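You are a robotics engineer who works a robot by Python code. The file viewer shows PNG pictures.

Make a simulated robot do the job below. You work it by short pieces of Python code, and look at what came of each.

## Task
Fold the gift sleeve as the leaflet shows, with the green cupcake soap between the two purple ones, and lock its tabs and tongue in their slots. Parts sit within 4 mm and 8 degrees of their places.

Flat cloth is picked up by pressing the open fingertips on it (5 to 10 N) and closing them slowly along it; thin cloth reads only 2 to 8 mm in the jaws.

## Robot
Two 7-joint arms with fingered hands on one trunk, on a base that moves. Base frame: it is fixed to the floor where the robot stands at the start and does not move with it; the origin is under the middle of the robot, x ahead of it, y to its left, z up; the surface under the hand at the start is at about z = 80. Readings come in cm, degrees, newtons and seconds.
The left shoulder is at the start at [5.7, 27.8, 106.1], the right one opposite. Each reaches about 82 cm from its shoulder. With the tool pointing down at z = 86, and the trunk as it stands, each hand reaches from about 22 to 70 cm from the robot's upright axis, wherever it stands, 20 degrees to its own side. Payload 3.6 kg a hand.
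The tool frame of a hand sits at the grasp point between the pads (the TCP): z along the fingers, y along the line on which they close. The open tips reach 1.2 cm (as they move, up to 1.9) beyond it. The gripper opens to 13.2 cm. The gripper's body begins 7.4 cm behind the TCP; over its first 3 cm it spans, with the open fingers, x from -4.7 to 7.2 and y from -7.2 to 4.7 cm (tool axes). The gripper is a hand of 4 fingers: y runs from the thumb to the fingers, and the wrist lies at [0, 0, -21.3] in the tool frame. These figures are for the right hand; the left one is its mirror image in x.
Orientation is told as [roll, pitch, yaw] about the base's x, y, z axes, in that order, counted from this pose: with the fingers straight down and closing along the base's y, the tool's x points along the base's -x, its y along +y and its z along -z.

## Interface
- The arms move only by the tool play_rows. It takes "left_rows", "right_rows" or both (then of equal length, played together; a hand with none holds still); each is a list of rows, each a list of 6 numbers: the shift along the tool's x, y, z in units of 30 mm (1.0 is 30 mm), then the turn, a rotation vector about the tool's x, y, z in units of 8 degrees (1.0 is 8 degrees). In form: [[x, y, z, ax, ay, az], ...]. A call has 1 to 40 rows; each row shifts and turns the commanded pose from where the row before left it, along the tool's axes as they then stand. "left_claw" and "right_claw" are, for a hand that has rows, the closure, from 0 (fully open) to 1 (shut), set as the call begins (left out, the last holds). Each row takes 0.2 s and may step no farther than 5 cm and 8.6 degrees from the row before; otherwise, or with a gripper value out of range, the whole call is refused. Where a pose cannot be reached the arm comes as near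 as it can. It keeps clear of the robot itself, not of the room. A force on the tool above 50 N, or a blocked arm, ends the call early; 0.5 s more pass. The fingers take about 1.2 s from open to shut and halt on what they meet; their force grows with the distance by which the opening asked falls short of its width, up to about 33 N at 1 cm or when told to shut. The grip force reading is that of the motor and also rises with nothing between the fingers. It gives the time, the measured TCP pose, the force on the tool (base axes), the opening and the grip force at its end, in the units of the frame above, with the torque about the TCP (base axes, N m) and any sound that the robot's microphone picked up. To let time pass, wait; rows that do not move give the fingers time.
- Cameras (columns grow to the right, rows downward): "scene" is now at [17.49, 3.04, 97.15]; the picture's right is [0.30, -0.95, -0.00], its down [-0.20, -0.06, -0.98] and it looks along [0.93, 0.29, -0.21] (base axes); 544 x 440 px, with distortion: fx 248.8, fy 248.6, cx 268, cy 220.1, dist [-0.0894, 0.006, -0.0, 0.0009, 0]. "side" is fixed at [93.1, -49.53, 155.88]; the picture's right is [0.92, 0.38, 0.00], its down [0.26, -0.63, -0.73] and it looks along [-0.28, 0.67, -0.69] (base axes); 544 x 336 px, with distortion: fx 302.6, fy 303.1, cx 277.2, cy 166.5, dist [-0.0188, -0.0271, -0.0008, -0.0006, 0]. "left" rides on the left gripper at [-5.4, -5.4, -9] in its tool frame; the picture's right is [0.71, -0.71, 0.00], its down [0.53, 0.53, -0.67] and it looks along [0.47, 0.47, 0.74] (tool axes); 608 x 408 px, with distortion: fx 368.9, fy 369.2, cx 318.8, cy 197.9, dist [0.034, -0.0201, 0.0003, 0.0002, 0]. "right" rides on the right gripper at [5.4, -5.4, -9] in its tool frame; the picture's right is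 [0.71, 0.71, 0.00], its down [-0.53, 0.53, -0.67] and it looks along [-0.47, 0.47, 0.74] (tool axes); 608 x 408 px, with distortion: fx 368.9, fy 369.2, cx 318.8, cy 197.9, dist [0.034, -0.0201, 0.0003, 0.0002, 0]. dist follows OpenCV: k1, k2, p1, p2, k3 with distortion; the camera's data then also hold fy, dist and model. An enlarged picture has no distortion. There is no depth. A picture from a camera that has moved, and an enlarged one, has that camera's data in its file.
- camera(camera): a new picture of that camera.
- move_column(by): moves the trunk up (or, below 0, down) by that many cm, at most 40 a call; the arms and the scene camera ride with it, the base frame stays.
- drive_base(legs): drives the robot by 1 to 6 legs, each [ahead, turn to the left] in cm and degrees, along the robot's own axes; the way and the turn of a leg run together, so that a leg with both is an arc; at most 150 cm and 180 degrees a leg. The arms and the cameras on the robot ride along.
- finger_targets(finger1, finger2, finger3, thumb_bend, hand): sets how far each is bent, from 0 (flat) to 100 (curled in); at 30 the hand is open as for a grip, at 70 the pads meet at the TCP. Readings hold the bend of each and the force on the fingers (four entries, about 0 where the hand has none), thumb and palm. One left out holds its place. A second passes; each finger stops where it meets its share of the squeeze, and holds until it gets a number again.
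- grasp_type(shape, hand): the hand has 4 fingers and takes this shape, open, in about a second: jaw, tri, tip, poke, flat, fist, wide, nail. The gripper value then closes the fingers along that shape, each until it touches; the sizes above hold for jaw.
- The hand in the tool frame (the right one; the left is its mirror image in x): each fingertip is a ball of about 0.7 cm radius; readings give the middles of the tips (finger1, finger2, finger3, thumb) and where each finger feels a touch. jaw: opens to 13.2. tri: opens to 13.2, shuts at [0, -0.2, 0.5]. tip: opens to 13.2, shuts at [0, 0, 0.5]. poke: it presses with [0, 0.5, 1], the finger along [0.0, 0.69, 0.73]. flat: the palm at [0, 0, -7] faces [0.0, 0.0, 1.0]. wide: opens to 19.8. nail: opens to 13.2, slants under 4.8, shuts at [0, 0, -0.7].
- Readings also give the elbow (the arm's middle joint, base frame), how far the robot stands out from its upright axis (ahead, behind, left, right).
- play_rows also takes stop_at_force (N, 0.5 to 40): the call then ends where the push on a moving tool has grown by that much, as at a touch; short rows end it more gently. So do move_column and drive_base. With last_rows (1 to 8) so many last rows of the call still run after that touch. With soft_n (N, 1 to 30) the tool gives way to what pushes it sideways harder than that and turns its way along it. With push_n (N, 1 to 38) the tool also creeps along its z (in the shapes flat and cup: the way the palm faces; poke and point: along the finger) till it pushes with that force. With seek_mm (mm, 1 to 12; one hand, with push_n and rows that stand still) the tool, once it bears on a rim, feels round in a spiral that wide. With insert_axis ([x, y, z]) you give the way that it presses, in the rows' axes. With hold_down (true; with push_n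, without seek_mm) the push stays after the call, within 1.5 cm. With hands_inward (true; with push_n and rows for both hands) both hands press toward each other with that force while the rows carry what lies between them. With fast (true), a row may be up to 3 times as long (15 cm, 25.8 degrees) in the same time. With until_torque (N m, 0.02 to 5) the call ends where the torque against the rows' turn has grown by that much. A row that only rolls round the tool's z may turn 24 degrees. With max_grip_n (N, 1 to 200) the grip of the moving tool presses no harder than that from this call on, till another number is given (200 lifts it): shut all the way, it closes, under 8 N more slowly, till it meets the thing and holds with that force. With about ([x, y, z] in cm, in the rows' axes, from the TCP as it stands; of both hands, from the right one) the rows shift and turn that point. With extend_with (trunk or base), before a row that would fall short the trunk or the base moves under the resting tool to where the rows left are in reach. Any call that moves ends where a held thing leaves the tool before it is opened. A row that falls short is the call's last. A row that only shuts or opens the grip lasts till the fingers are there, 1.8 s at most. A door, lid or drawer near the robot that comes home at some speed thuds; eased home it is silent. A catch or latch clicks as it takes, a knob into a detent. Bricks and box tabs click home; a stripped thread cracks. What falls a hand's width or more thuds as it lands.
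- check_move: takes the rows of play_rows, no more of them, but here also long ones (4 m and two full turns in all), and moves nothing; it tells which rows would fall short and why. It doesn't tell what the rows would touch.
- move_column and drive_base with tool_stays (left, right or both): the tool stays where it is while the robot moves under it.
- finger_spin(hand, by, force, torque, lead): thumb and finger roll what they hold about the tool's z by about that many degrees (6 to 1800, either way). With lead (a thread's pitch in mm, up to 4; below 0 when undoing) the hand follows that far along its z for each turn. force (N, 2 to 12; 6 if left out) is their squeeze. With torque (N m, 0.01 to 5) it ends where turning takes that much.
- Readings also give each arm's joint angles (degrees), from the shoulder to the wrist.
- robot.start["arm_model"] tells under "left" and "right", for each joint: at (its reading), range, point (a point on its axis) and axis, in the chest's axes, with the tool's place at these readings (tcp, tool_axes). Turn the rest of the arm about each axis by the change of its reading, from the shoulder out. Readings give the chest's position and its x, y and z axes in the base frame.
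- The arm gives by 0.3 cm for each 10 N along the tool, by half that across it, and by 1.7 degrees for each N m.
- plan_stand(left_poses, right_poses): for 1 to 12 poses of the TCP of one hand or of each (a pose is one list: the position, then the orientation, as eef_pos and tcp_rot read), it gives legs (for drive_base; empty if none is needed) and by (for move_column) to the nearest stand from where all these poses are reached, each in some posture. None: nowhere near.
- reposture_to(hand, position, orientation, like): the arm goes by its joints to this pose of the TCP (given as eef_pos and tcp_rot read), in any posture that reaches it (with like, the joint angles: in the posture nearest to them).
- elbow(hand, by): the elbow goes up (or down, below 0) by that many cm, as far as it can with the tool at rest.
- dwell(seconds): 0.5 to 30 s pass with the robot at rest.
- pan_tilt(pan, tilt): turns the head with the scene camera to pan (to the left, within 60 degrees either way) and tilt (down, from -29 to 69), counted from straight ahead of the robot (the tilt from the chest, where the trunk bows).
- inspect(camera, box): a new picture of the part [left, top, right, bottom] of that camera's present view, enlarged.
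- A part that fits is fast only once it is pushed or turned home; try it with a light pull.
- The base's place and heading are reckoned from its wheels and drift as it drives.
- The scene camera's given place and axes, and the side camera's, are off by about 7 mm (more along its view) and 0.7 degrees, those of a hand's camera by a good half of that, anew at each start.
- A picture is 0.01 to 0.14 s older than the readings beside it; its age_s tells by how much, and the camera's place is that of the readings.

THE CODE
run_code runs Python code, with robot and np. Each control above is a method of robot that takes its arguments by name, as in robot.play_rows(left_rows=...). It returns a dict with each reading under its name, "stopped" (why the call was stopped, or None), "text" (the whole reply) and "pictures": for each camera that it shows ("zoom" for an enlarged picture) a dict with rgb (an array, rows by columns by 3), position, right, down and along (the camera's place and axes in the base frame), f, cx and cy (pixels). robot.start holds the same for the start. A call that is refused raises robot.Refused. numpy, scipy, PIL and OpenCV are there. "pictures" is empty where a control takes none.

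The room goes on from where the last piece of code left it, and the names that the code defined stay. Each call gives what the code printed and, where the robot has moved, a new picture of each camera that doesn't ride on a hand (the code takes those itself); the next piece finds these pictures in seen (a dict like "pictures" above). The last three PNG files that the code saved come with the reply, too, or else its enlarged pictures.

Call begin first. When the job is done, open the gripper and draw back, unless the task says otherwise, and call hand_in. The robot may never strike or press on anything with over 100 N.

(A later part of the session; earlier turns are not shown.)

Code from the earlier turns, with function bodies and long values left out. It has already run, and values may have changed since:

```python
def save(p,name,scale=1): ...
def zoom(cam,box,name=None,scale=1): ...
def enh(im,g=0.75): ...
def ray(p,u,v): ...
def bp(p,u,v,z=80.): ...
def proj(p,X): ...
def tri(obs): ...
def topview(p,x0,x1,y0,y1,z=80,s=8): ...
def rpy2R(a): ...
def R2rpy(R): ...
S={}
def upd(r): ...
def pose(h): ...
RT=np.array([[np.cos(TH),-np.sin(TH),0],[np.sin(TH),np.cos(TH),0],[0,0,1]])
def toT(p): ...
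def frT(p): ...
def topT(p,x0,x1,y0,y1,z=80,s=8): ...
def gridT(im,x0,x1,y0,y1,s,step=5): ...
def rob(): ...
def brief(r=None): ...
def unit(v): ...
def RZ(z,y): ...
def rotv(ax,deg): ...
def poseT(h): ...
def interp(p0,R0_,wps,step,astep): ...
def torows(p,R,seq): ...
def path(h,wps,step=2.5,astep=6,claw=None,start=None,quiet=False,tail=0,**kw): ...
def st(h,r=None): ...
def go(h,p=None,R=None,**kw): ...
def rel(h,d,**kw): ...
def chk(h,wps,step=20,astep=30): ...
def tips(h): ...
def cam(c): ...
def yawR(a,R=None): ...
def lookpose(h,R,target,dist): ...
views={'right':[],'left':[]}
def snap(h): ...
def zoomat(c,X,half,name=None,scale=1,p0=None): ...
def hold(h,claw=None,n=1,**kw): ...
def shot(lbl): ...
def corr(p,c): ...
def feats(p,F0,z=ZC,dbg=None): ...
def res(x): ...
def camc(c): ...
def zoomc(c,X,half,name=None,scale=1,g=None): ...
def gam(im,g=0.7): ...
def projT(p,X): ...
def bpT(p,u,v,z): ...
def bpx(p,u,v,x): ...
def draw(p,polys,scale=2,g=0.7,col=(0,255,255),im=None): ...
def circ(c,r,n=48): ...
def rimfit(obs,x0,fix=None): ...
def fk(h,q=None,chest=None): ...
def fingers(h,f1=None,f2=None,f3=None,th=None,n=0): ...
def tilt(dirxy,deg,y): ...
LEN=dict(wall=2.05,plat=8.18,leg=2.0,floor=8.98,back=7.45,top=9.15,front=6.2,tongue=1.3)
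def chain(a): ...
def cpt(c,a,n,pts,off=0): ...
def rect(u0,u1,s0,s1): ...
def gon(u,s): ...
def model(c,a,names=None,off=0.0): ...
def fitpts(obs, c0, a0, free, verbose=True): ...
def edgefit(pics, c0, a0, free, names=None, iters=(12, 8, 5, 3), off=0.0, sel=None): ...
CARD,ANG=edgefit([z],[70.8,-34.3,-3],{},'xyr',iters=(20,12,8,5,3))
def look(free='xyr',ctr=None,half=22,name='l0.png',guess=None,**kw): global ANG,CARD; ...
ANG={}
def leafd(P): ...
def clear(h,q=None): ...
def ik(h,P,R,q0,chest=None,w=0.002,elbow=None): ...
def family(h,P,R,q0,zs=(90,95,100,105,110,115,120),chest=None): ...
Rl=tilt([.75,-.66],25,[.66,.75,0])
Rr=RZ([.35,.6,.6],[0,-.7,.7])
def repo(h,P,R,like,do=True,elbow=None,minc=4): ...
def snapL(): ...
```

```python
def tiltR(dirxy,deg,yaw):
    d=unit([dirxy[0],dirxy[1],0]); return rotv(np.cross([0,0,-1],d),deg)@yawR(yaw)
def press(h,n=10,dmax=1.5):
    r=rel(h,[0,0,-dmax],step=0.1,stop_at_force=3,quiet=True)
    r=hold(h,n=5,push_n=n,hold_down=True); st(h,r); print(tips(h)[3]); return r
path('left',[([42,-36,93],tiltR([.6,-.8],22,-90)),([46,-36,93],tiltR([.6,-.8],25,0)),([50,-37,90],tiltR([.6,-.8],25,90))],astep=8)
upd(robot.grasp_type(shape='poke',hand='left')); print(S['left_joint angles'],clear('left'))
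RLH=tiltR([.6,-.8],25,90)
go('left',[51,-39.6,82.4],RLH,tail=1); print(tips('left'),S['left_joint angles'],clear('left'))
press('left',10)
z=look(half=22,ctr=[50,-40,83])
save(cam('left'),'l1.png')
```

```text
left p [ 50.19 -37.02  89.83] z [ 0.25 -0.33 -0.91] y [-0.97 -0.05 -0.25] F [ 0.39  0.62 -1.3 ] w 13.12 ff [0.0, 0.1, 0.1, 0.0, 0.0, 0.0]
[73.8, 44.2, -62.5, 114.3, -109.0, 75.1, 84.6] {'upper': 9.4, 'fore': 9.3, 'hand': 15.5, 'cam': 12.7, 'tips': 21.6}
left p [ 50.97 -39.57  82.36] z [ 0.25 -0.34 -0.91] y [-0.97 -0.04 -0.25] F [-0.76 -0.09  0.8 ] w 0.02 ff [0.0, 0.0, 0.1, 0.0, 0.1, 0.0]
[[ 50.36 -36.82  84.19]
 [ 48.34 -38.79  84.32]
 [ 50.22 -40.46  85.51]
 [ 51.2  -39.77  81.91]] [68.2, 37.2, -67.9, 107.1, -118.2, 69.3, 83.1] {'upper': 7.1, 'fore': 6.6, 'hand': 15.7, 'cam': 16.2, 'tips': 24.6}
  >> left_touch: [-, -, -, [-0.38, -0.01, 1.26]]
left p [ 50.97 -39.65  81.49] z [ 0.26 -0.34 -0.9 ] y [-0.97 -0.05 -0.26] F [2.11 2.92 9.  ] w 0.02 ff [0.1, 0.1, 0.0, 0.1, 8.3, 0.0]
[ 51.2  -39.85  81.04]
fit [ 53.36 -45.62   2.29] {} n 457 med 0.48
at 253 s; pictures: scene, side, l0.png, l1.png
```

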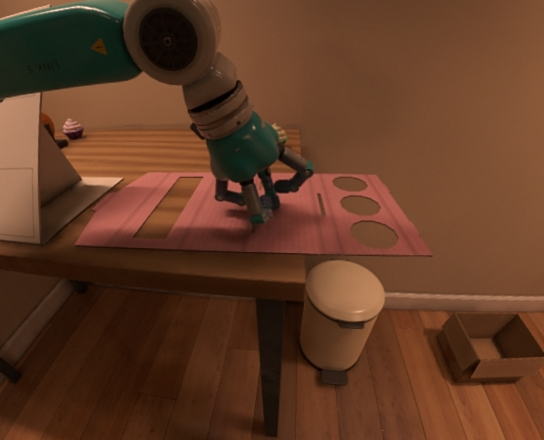

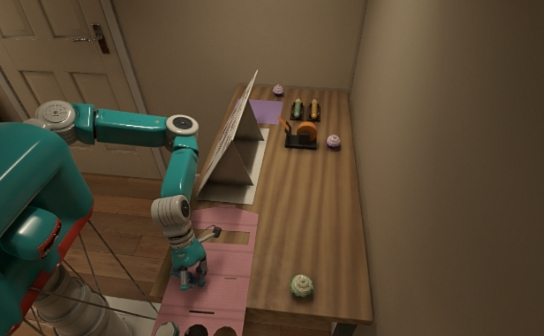

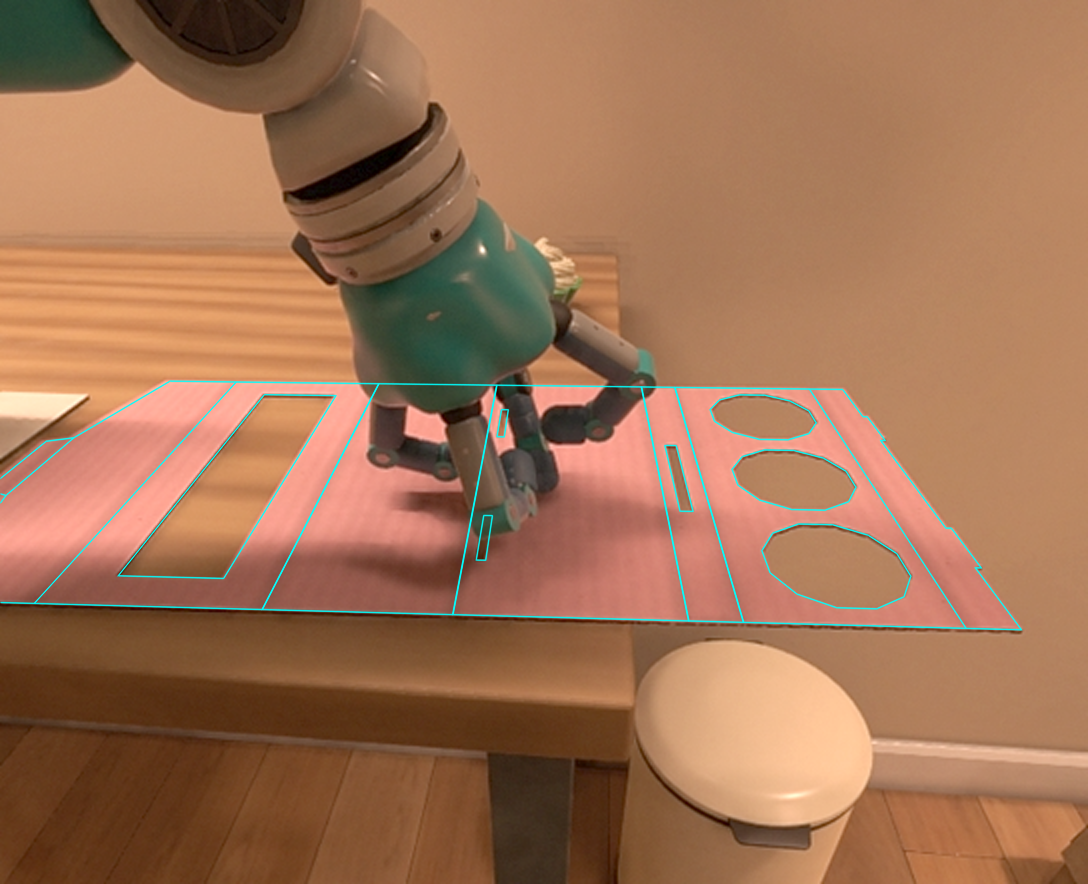

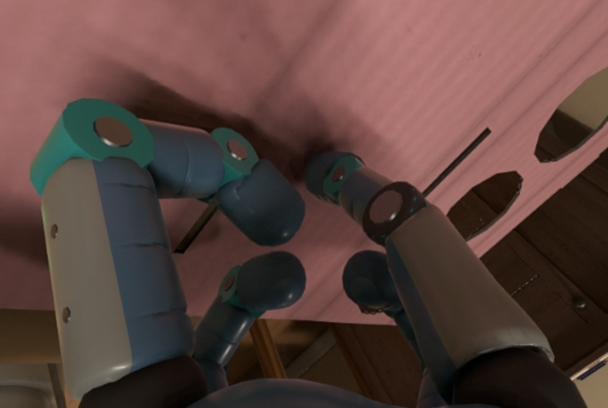

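```python
upd(robot.grasp_type(shape='jaw',hand='right'))
fingers('right',62,12,62,62,n=2)
RU=RZ([.5,.86,0.0],[0,0,1])
def c2T(u,v,z): return np.array([u,v,z])@rotv([0,0,1],CARD[2]).T+np.array([CARD[0],CARD[1],80.1])
def tcp_for(h,tip,R,k): return np.array(tip)-R@np.array(S[h+'_fingertips'][k])
P0=tcp_for('right',c2T(-3.4,-2.9,-3),RU,1); print(P0)
family('right',P0,RU,[30,30,0,90,0,0,0],zs=(85,90,95))
wps=[([45,-76,88],RZ([.4,.5,-.6],[0,.7,.7])),([42,-72,72],RU),(P0+[0,-10,-1],RU),(P0,RU)]
chk('right',wps,step=8,astep=20)
```

```text
right bend [62.0, 12.0, 62.0, 61.0] tips [[1.97, 0.01, 0.57], [0.02, 9.13, -0.47], [-1.92, 0.07, 0.69], [-0.06, -1.96, 0.54]] ff [0.0, 0.0, 0.0, 0.0, 0.1, 0.0]
[ 50.33 -48.26  67.97]
85 [ 28.  30. -66.  71.  22.  33.  16.] 0.0 elbow [ 23. -83.  85.] {'upper': 65.6, 'fore': 51.2, 'hand': 36.3, 'cam': 43.2, 'tips': 36.8}
90 [ 44.  33. -96.  72.  62.  45.  -5.] 0.0 elbow [ 29. -83.  90.] {'upper': 64.8, 'fore': 51.2, 'hand': 36.3, 'cam': 43.2, 'tips': 36.8}
95 [  61.   26. -127.   71.   92.   65.  -11.] 0.0 elbow [ 35. -78.  94.] {'upper': 61.0, 'fore': 51.2, 'hand': 36.3, 'cam': 43.2, 'tips': 36.8}
every row is in reach
right fingertips at the last pose, as now bent (base frame): [[60.2, -31.0, 67.8], [61.9, -32.6, 76.9], [64.1, -32.0, 67.8], [62.2, -31.6, 65.8]]
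at 256 s; pictures: scene, side
```

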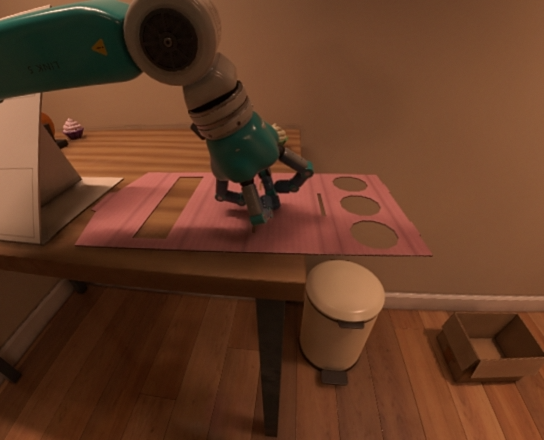

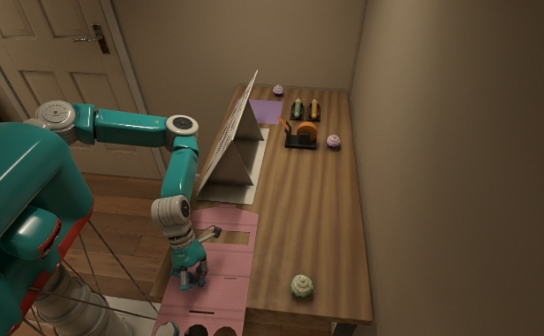

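```python
path('right',wps,astep=7,tail=1); brief(); print(tips('right'))
z=zoomc('scene',[48,-50,77],18,'l0.png',2,0.7)
```

```text
>> left_touch: [-, -, -, [-0.36, 0.01, 1.42]]
right p [ 50.28 -48.29  67.87] z [ 0.5   0.86 -0.  ] y [-0.  0.  1.] F [-0.32 -0.01  0.2 ] w 1.37 ff [0.1, 0.1, 0.0, 0.1, 0.0, 0.0]
left T [ 50.87 -39.69  81.49] rot [-16.0, 20.2, 103.3] F [2.78 2.   9.4 ] w 0.02 elbow [ 38.06  -4.48 101.29] q [67.2, 36.6, -68.5, 106.8, -120.2, 68.5, 83.5]
right T [ 50.28 -48.29  67.87] rot [90.0, -0.1, -13.8] F [-0.32 -0.01  0.2 ] w 1.37 elbow [ 14.87 -76.23  79.46] q [10.3, 12.6, -25.9, 70.8, 127.4, -40.5, -118.3]
[[ 48.87 -46.81  67.88]
 [ 50.01 -48.68  77.  ]
 [ 52.29 -48.66  67.94]
 [ 50.61 -47.86  65.91]]
at 262 s; pictures: scene, side, l0.png
```

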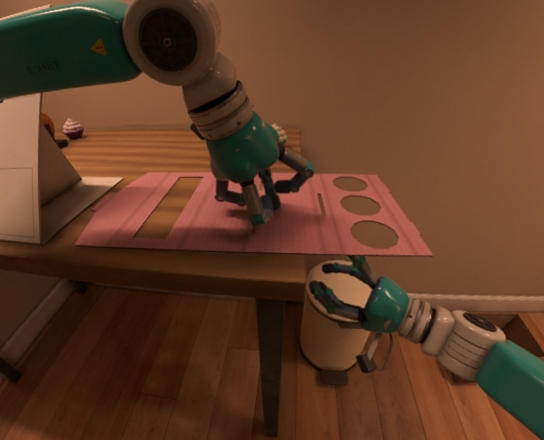

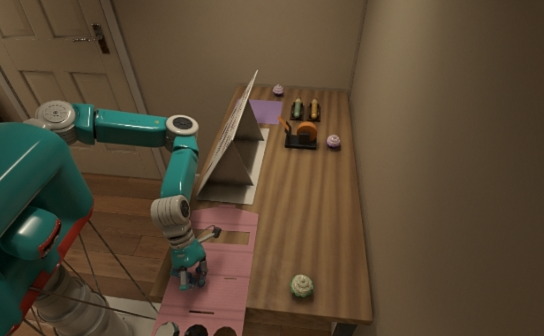

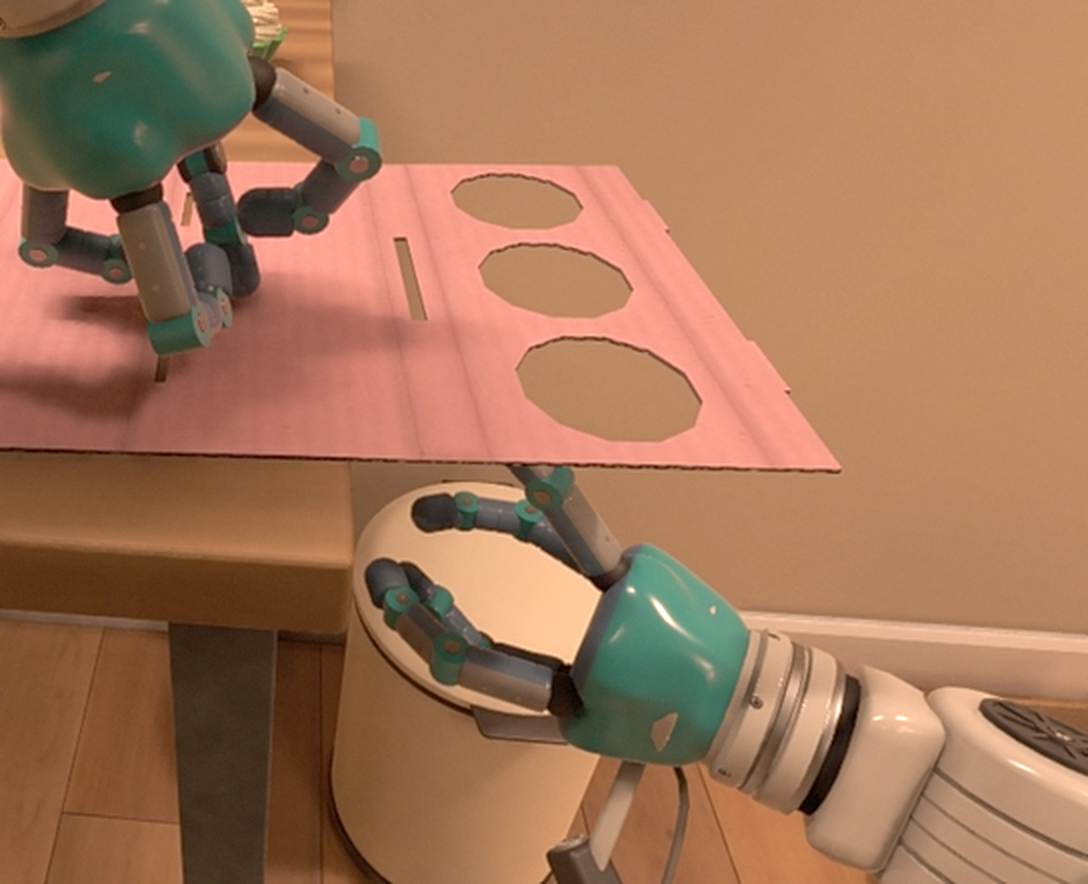

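```python
def arcW(th,s=2.9,r=0.85,u=-3.4):
    t=np.radians(th); return c2T(u,-s*np.cos(t)-r*np.sin(t),s*np.sin(t)-r*np.cos(t))
tip2=np.array(S['right_fingertips'][1])
def fW(th): return (arcW(th)-RU@tip2,RU)
path('right',[fW(-8)],step=1)
for th in (10,25,40):
    path('right',[fW(t) for t in np.arange(th-15,th+1,5)],step=0.4,tail=4); print(th,toT(S['right_mean force']),tips('right')[1]-arcW(th))
ANG={'W':40,'P':0,'L':0}
z=look(free='xyrWP',half=16,ctr=[47,-46,83],iters=(25,15,8,5,3),name='l0.png')
path('right',[fW(t) for t in np.arange(35,-11,-5)],step=0.4,tail=4)
z2_=zoomc('scene',[47,-46,83],16,'l1.png',2,0.7)
```

```text
>> left_touch: [-, -, -, [-0.34, 0.05, 1.26]]
right p [ 50.4  -47.99  69.64] z [ 0.5   0.86 -0.  ] y [-0.  0.  1.] F [-0.02  0.63 -1.  ] w 1.37 ff [0.0, 0.0, 0.0, 0.0, 0.0, 0.0]
  >> left_touch: [-, -, -, [-0.38, -0.03, 1.32]]
  >> right_touch: [-, [0.35, 9.66, -0.23], -, -]
right p [ 50.45 -48.36  70.59] z [ 0.5   0.86 -0.  ] y [-0.  0.  1.] F [ 0.25  0.86 -1.2 ] w 1.37 ff [0.0, 1.6, 0.1, 0.0, 0.0, 0.0]
10 [ 0.2   0.05 -1.86] [ 0.06 -0.13 -0.19]
  >> left_touch: [-, -, -, [-0.43, 0.13, 1.33]]
  >> right_touch: [-, [0.41, 9.55, -0.16], -, -]
right p [ 50.19 -48.44  71.41] z [0.5  0.87 0.  ] y [ 0. -0.  1.] F [-0.28 -2.   -3.2 ] w 1.37 ff [0.0, 3.1, 0.0, 0.1, 0.1, 0.0]
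25 [-0.73 -0.98 -3.16] [-0.04 -0.01 -0.36]
  >> left_touch: [-, -, -, [-0.38, 0.15, 1.34]]
  >> right_touch: [-, [0.42, 9.92, -0.39], -, -]
right p [ 50.41 -48.23  72.17] z [0.5  0.86 0.  ] y [ 0. -0.  1.] F [ 0.07  0.6  -3.9 ] w 1.37 ff [0.0, 3.7, 0.1, 0.1, 0.0, 0.0]
40 [ 0.12 -0.69 -3.98] [ 0.08 -0.22  0.08]
fit [ 53.22 -46.59   1.99] {'W': 64.1, 'P': -37.2, 'L': 0.0} n 305 med 0.26
  >> left_touch: [-, -, -, [-0.39, 0.03, 1.26]]
right p [ 50.17 -48.92  69.74] z [ 0.5   0.87 -0.01] y [-0.    0.01  1.  ] F [-0.43 -0.39 -0.3 ] w 1.37 ff [0.1, 0.0, 0.0, 0.0, 0.0, 0.1]
at 273 s; pictures: scene, side, l0.png, l1.png
```

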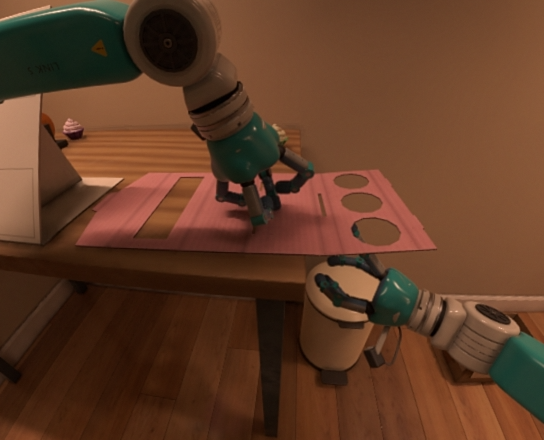

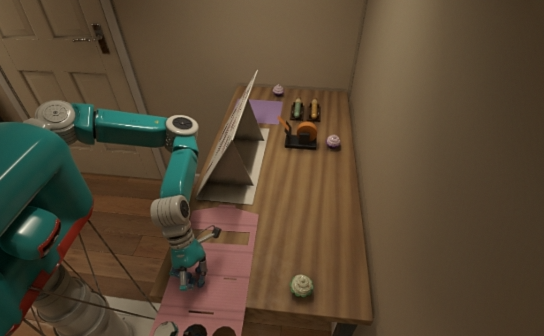

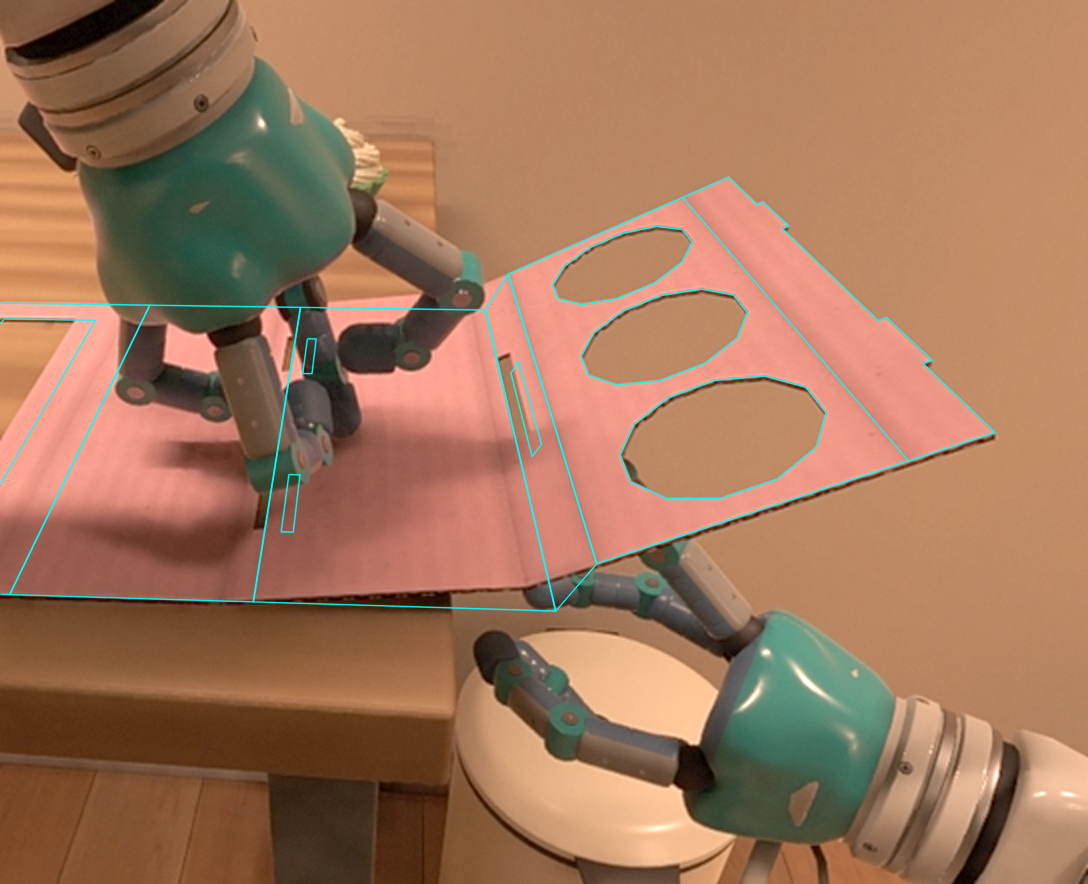

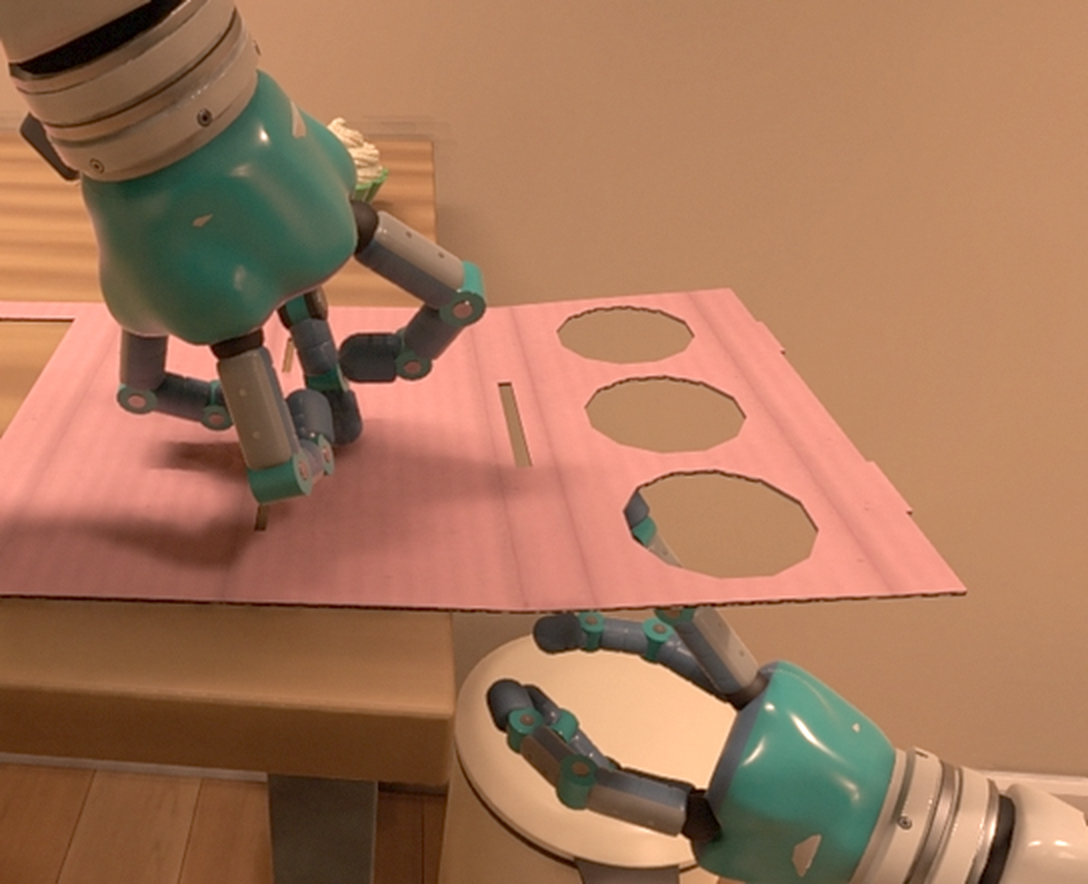

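```python
CARD=[53.36,-45.62,2.29]
_cpt0=cpt
def cpt(c,a,n,pts,off=0):
    o,d=chain(a)[n]; pts=np.atleast_2d(np.array(pts,float))
    nrm=np.array([d[1],-d[0]]) if n in('wall','plat','leg') else np.array([-d[1],d[0]])
    vz=o+pts[:,1:2]*d+nrm*off
    Z=np.radians(a.get('Z',0))
    if Z and n in('floor','wall','plat','leg'):
        w=vz-[LEN['floor'],0]; vz=np.stack([w[:,0]*np.cos(Z)+w[:,1]*np.sin(Z),-w[:,0]*np.sin(Z)+w[:,1]*np.cos(Z)],1)+[LEN['floor'],0]
    L=np.stack([pts[:,0],vz[:,0],vz[:,1]],1)
    return L@rotv([0,0,1],c[2]).T+np.array([c[0],c[1],80.1])
print('loaded'); edgefit([z],CARD,{'Z':5,'W':17,'P':5},'xyrZWPL',iters=(12,8,5,3))
print('free'); CARD,ANG=edgefit([z2_],CARD,{'W':5},'xyrWPL',iters=(12,8,5,3))
r=hold('left',n=5,push_n=18,hold_down=True); st('left',r)
def fW(th,s=4.0):
    R=rotv([1,0,0],-0.4*max(th,0))@RU; return (arcW(th,s)-R@tip2,R)
path('right',[fW(-5)],step=0.5)
for a,b in ((0,40),(45,80)):
    path('right',[fW(t) for t in np.arange(a,b+1,5)],step=0.5,tail=4); print(b,toT(S['right_mean force']),tips('right')[1]-arcW(b,4))
    ANG={'W':b-10,'P':7,'L':0,'Z':1}
    z=look(free='xyrZWP',half=16,ctr=[47,-46,83],iters=(25,15,8,5,3),name='l0.png' if a==0 else 'l1.png')
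```

```text
loaded
fit [ 53.12 -45.67   1.87] {'Z': 6.5, 'W': 18.7, 'P': 1.7, 'L': -0.8} n 341 med 0.21
free
fit [ 53.16 -45.72   1.87] {'W': 6.5, 'P': -0.6, 'L': 0.2} n 335 med 0.17
  >> left_touch: [-, -, -, [-0.46, -0.18, 1.32]]
left p [ 50.72 -39.86  81.47] z [ 0.27 -0.35 -0.9 ] y [-0.96 -0.05 -0.27] F [ 3.83  5.23 18.3 ] w 0.02 ff [0.0, 0.0, 0.0, 0.1, 18.3, 0.1]
  >> left_touch: [-, -, -, [-0.39, 0.09, 1.29]]
  >> right_touch: [-, [0.44, 10.58, -1.09], -, -]
right p [ 50.22 -49.36  69.86] z [ 0.5   0.86 -0.  ] y [-0.  0.  1.] F [ 0.18  0.26 -0.7 ] w 1.37 ff [0.1, 0.5, 0.0, 0.1, 0.0, 0.0]
  >> left_touch: [-, -, -, [-0.45, -0.02, 1.26]]
  >> right_touch: [-, [0.43, 10.16, -0.72], -, -]
right p [ 50.09 -51.57  73.11] z [ 0.5   0.83 -0.23] y [0.   0.27 0.96] F [-1.05 -2.51 -1.4 ] w 1.37 ff [0.0, 2.6, 0.0, 0.0, 0.0, 0.0]
40 [-0.74 -1.81 -1.87] [-0.14 -0.3   0.4 ]
fit [ 53.15 -45.68   1.95] {'W': 37.5, 'P': 8.5, 'L': 0.0, 'Z': 0.3} n 337 med 0.23
  >> left_touch: [-, -, -, [-0.35, -0.03, 1.34]]
  >> right_touch: [-, [0.39, 10.31, -0.87], -, -]
right p [ 50.06 -51.93  75.78] z [ 0.5   0.73 -0.46] y [-0.    0.53  0.85] F [ 0.01 -2.09 -0.5 ] w 1.37 ff [0.0, 1.6, 0.0, 0.0, 0.0, 0.0]
80 [ 0.42 -1.88 -0.79] [-0.17 -0.21  0.39]
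fit [ 53.16 -45.67   1.94] {'W': 73.9, 'P': 9.7, 'L': 0.0, 'Z': -0.1} n 321 med 0.34
at 280 s; pictures: scene, side, l0.png, l1.png
```

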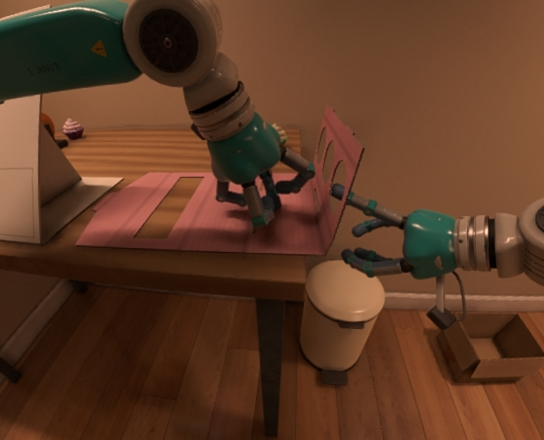

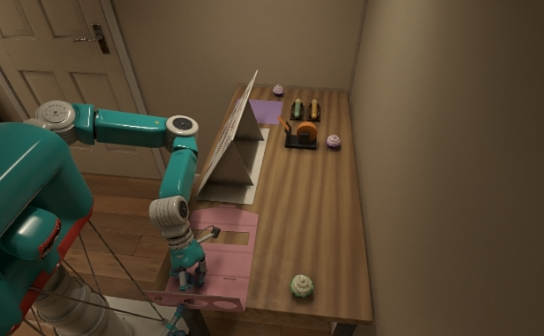

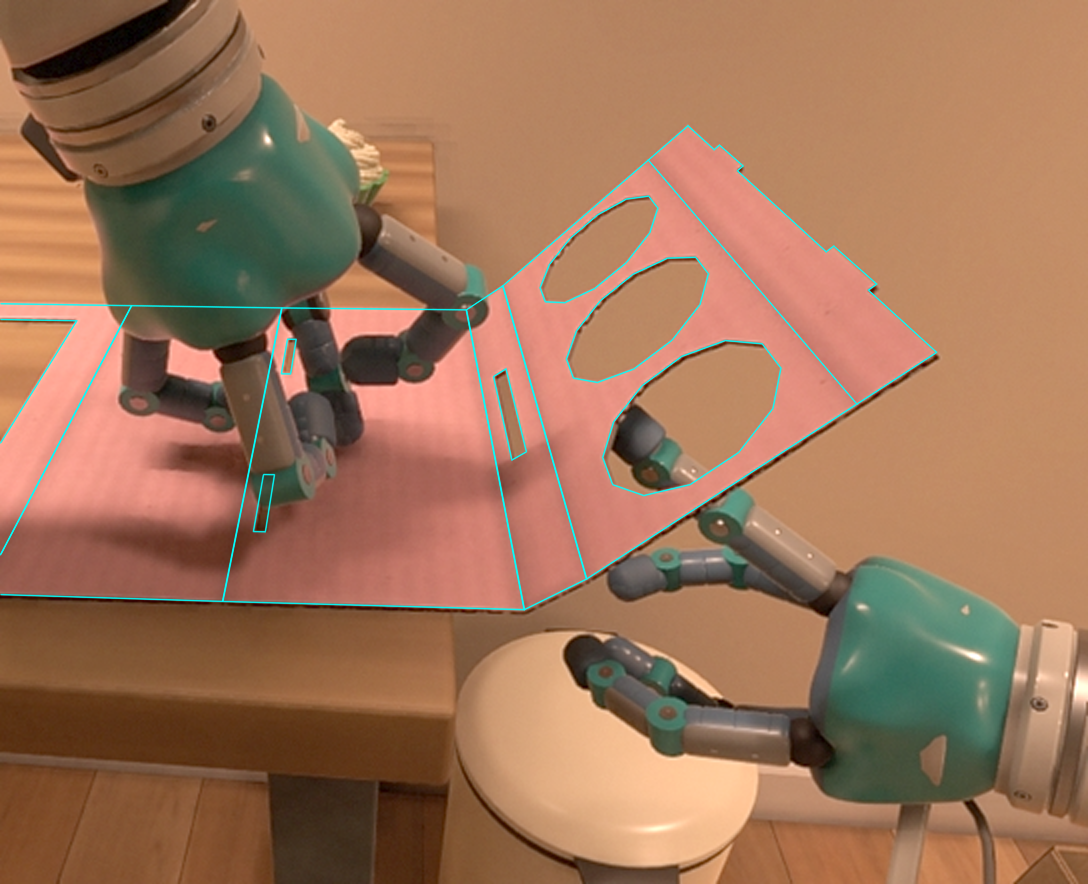

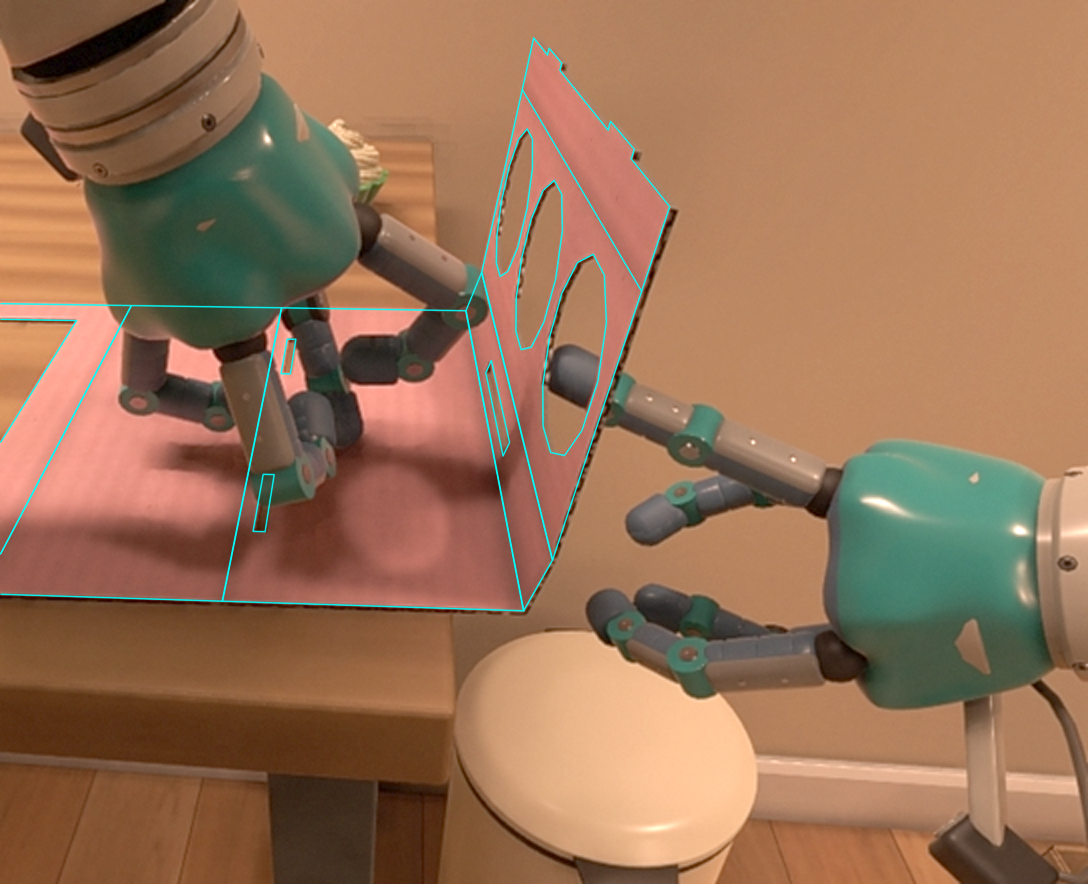

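```python
path('right',[fW(t) for t in np.arange(75,39,-5)],step=0.5,tail=2)
ANG={'W':58,'P':0,'L':0}
z=look(free='xyrWPL',half=16,ctr=[47,-46,83],iters=(25,15,8,5,3),name='l0.png')
rel('left',[0,0,1.5],step=0.5)
r=upd(robot.elbow(hand='left',by=10)); print(r['stopped'],S['left_joint angles'],clear('left'))
RLH=tiltR([.55,-.83],28,90)
go('left',[51,-38.0,82.4],RLH,tail=1); print(tips('left'),S['left_joint angles'],clear('left'))
press('left',18)
```

```text
>> left_touch: [-, -, -, [-0.38, 0.09, 1.35]]
  >> right_touch: [-, [0.37, 10.66, -1.1], -, -]
right p [ 50.19 -51.41  73.21] z [ 0.5   0.83 -0.25] y [0.   0.29 0.96] F [-0.87 -0.47 -0.5 ] w 1.37 ff [0.0, 0.4, 0.0, 0.0, 0.0, 0.1]
fit [ 53.12 -45.71   1.92] {'W': 48.3, 'P': 1.5, 'L': -0.1} n 333 med 0.24
left p [ 50.49 -39.92  82.  ] z [ 0.26 -0.34 -0.9 ] y [-0.97 -0.04 -0.26] F [-0.06 -0.19 -0.9 ] w 0.02 ff [0.0, 0.1, 0.1, 0.0, 0.0, 0.0]
None [88.2, 40.1, -92.8, 108.2, -112.3, 49.6, 95.9] {'upper': 10.2, 'fore': 9.0, 'hand': 16.2, 'cam': 16.4, 'tips': 24.9}
left p [ 50.91 -37.98  82.51] z [ 0.25 -0.39 -0.89] y [-0.97 -0.05 -0.25] F [-0.46 -0.49 -0.3 ] w 0.02 ff [0.0, 0.0, 0.0, 0.0, 0.0, 0.0]
[[ 50.29 -35.14  84.2 ]
 [ 48.26 -37.09  84.42]
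 [ 50.13 -38.72  85.69]
 [ 51.   -38.16  81.97]] [87.0, 44.7, -93.1, 109.8, -111.7, 45.6, 92.7] {'upper': 11.1, 'fore': 8.3, 'hand': 13.4, 'cam': 14.5, 'tips': 23.1}
  >> left_touch: [-, -, -, [-0.42, 0.0, 1.31]]
left p [ 50.89 -38.18  81.48] z [ 0.27 -0.39 -0.88] y [-0.96 -0.06 -0.27] F [ 3.8   6.91 18.8 ] w 0.02 ff [0.0, 0.0, 0.0, 0.0, 17.9, 0.0]
[ 50.95 -38.4   81.09]
at 290 s; pictures: scene, side, l0.png
```

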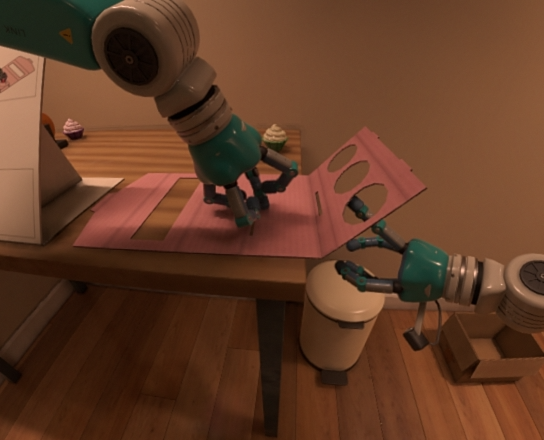

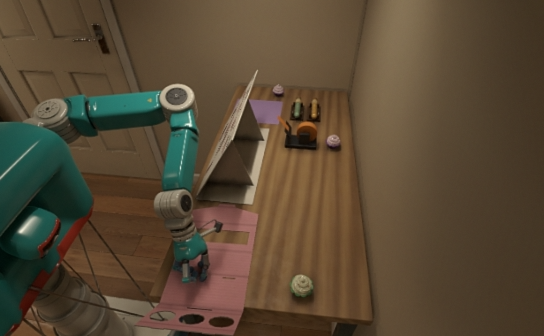

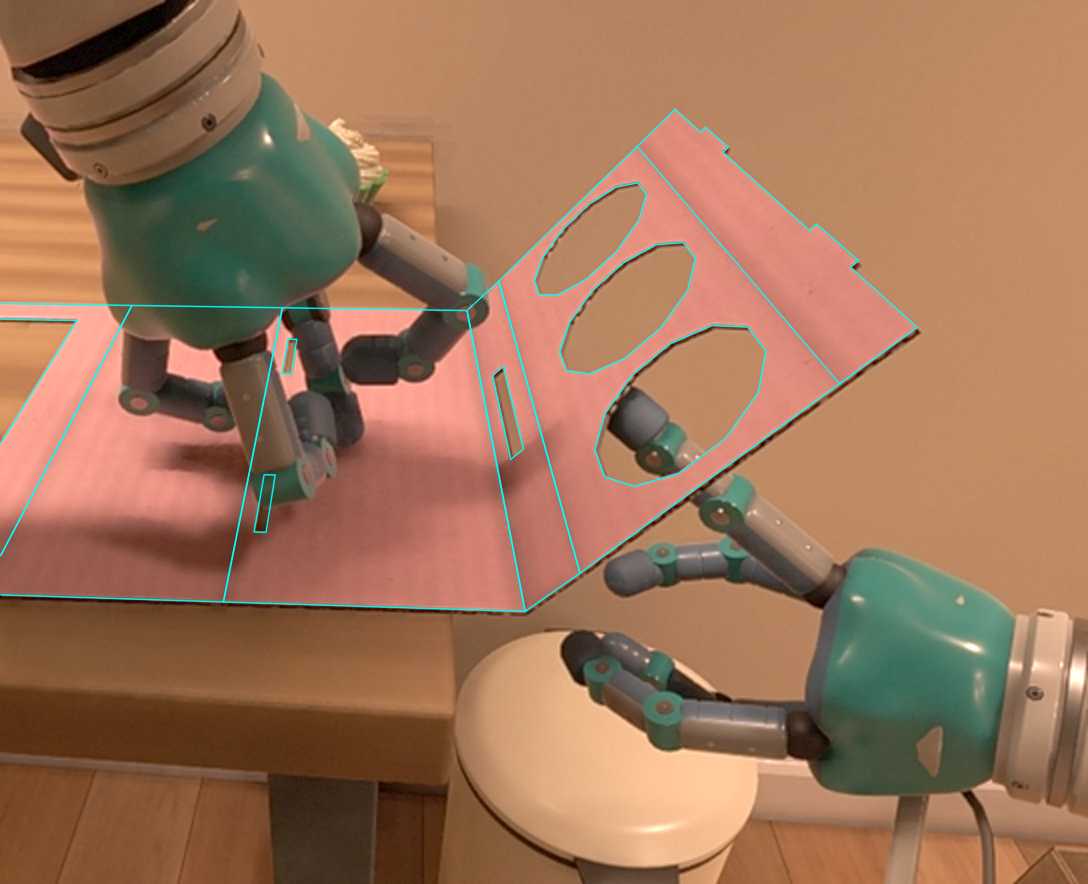

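```python
def rehold(P,R,n=15,up=2.0,h='left'):
    r=rel(h,[0,0,up+1],step=0.6,quiet=True)
    go(h,[P[0],P[1],83.5],R,quiet=True); go(h,[P[0],P[1],82.3],R,tail=1,quiet=True); print(S[h+'_joint angles'],clear(h))
    return press(h,n)
RLH=tiltR([.55,-.83],30,90)
rehold([50,-34.0],RLH,15)
tip2=np.array([0.02,9.13,-0.47])
for a,b in ((45,90),(95,120)):
    path('right',[fW(t,4.3) for t in np.arange(a,b+1,5)],step=0.5,tail=4); print(b,toT(S['right_mean force']),tips('right')[1]-arcW(b,4.3))
    ANG={'W':b-12,'P':9,'L':0,'Z':6}
    z=look(free='xyrZWP',half=16,ctr=[47,-42,84],iters=(30,20,15,8,5,3),name='l0.png' if a==45 else 'l1.png')
```

```text
[83.9, 53.0, -92.9, 116.5, -115.9, 42.9, 92.5] {'upper': 12.8, 'fore': 7.8, 'hand': 9.7, 'cam': 10.2, 'tips': 19.0}
  >> left_touch: [-, -, -, [-0.42, -0.04, 1.25]]
left p [ 49.88 -34.37  81.62] z [ 0.28 -0.42 -0.86] y [-0.96 -0.06 -0.29] F [ 3.14  4.29 13.5 ] w 0.02 ff [0.1, 0.0, 0.0, 0.0, 14.2, 0.0]
[ 50.   -34.6   81.19]
  >> left_touch: [-, -, -, [-0.46, 0.0, 1.18]]
  >> right_touch: [-, [0.43, 10.5, -1.04], -, -]
right p [ 49.89 -51.77  76.92] z [ 0.5   0.7  -0.51] y [0.01 0.59 0.81] F [ 1.57 -1.4   0.  ] w 1.37 ff [0.0, 1.6, 0.0, 0.0, 0.0, 0.0]
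90 [ 0.02 -1.86  0.11] [-0.33 -0.13  0.96]
fit [ 52.38 -45.64   1.29] {'W': 73.4, 'P': 4.6, 'L': 0.0, 'Z': 9.1} n 373 med 0.31
  >> left_touch: [-, -, -, [-0.36, 0.02, 1.22]]
  >> right_touch: [-, [0.27, 9.87, -0.73], -, -]
right p [ 49.29 -50.8   77.58] z [ 0.5   0.58 -0.64] y [-0.    0.74  0.67] F [ 1.49 -2.73  1.3 ] w 1.37 ff [0.0, 2.4, 0.1, 0.1, 0.1, 0.0]
120 [ 0.64 -2.64  0.48] [-0.28  0.2   0.72]
fit [ 52.3  -45.67   1.04] {'W': 115.4, 'P': 0.4, 'L': 0.0, 'Z': 11.0} n 349 med 0.78
at 302 s; pictures: scene, side, l0.png, l1.png
```

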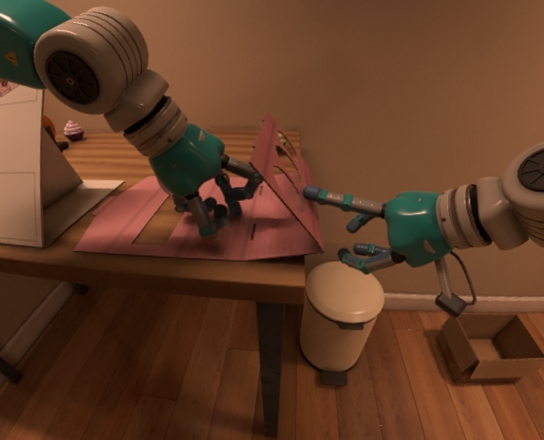

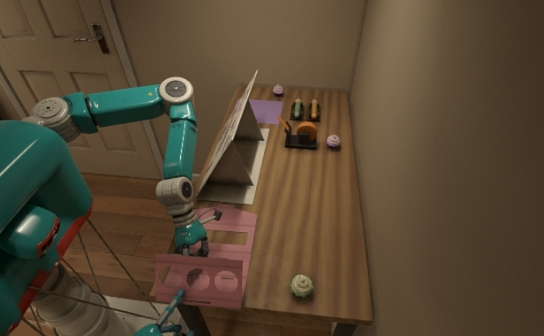

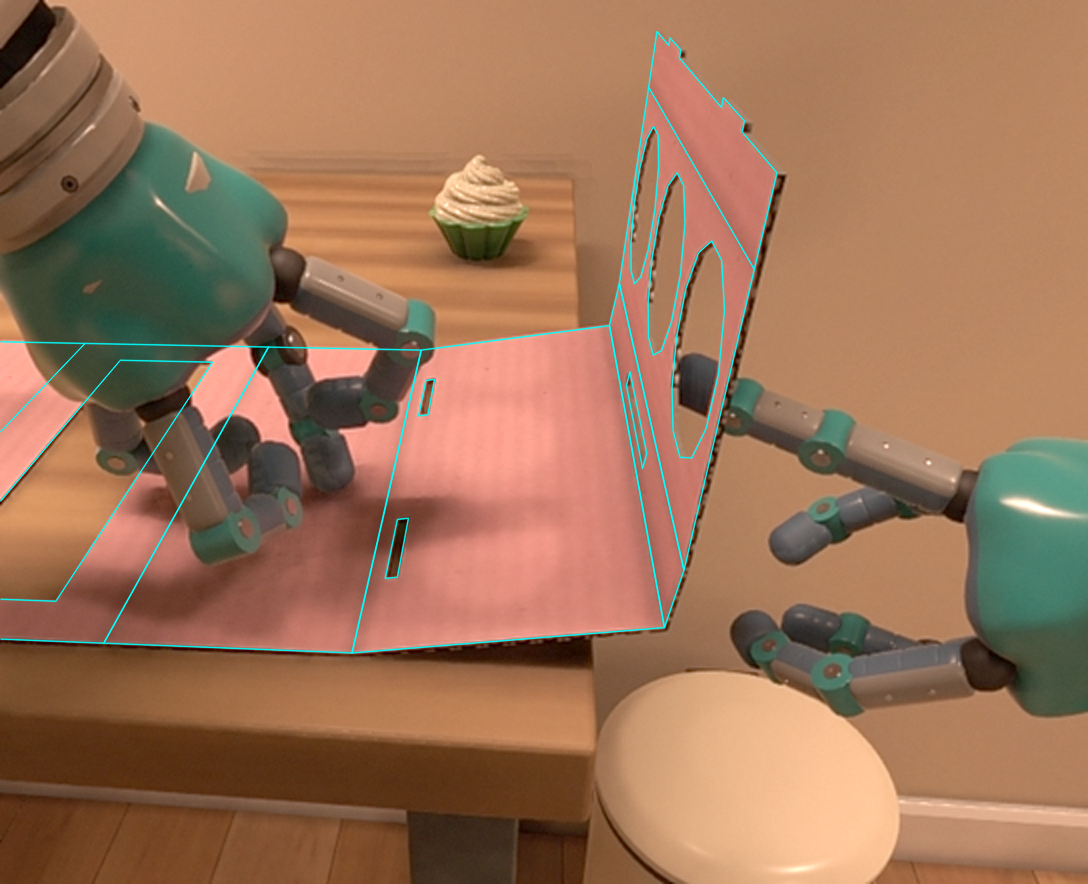

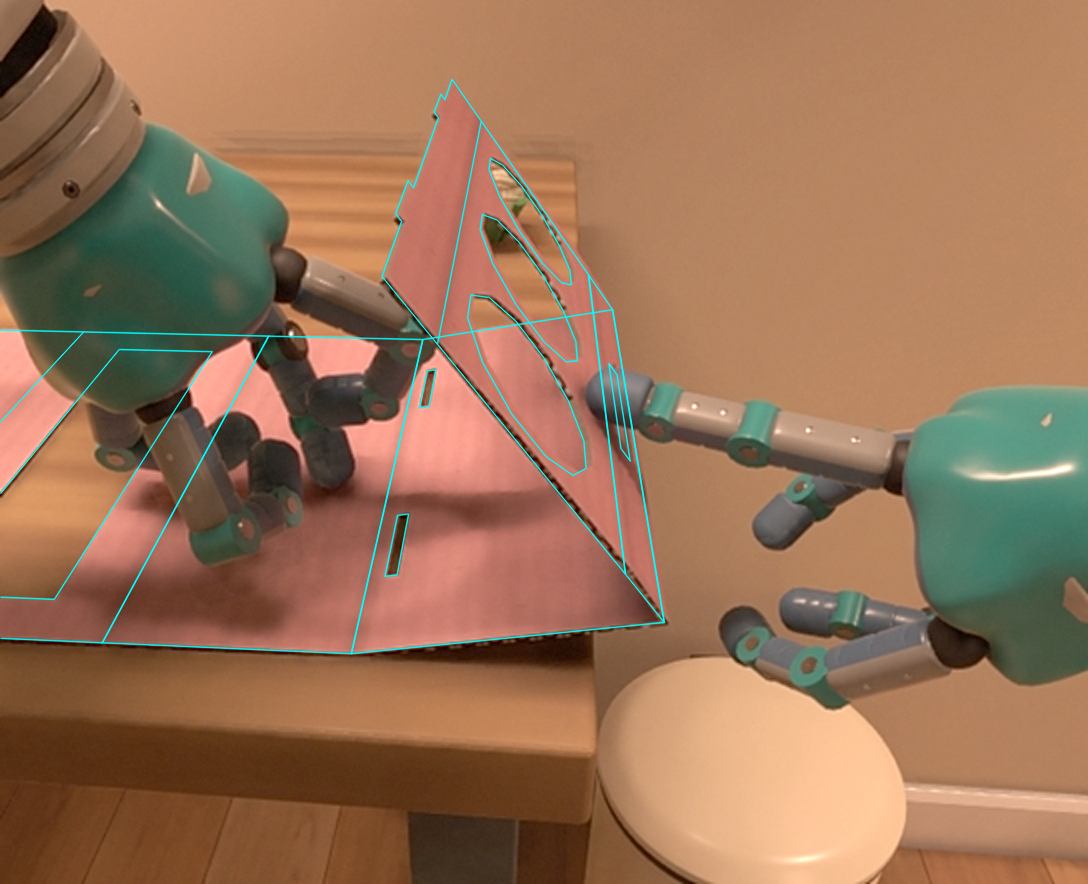

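```python
path('right',[fW(t,4.3) for t in np.arange(115,59,-5)],step=0.6)
rel('right',[0,-5,0],tail=2)
ANG={'W':78,'P':0,'L':0,'Z':1}
z=look(free='xyrZWPL',half=16,ctr=[47,-42,84],iters=(30,20,15,8,5,3),name='l0.png')
```

```text
>> left_touch: [-, -, -, [-0.44, -0.06, 1.27]]
right p [ 49.28 -51.93  74.88] z [ 0.5   0.79 -0.35] y [-0.    0.41  0.91] F [0.03 0.1  0.5 ] w 1.37 ff [0.1, 0.0, 0.1, 0.0, 0.0, 0.0]
  >> left_touch: [-, -, -, [-0.41, 0.01, 1.23]]
right p [ 49.29 -56.96  74.88] z [ 0.5   0.79 -0.35] y [-0.    0.41  0.91] F [-0.06 -0.19 -0.2 ] w 1.37 ff [0.1, 0.1, 0.0, 0.0, 0.1, 0.0]
fit [ 52.33 -45.7    1.24] {'W': 75.7, 'P': 0.7, 'L': 0.4, 'Z': 0.4} n 383 med 0.25
at 306 s; pictures: scene, side, l0.png
```

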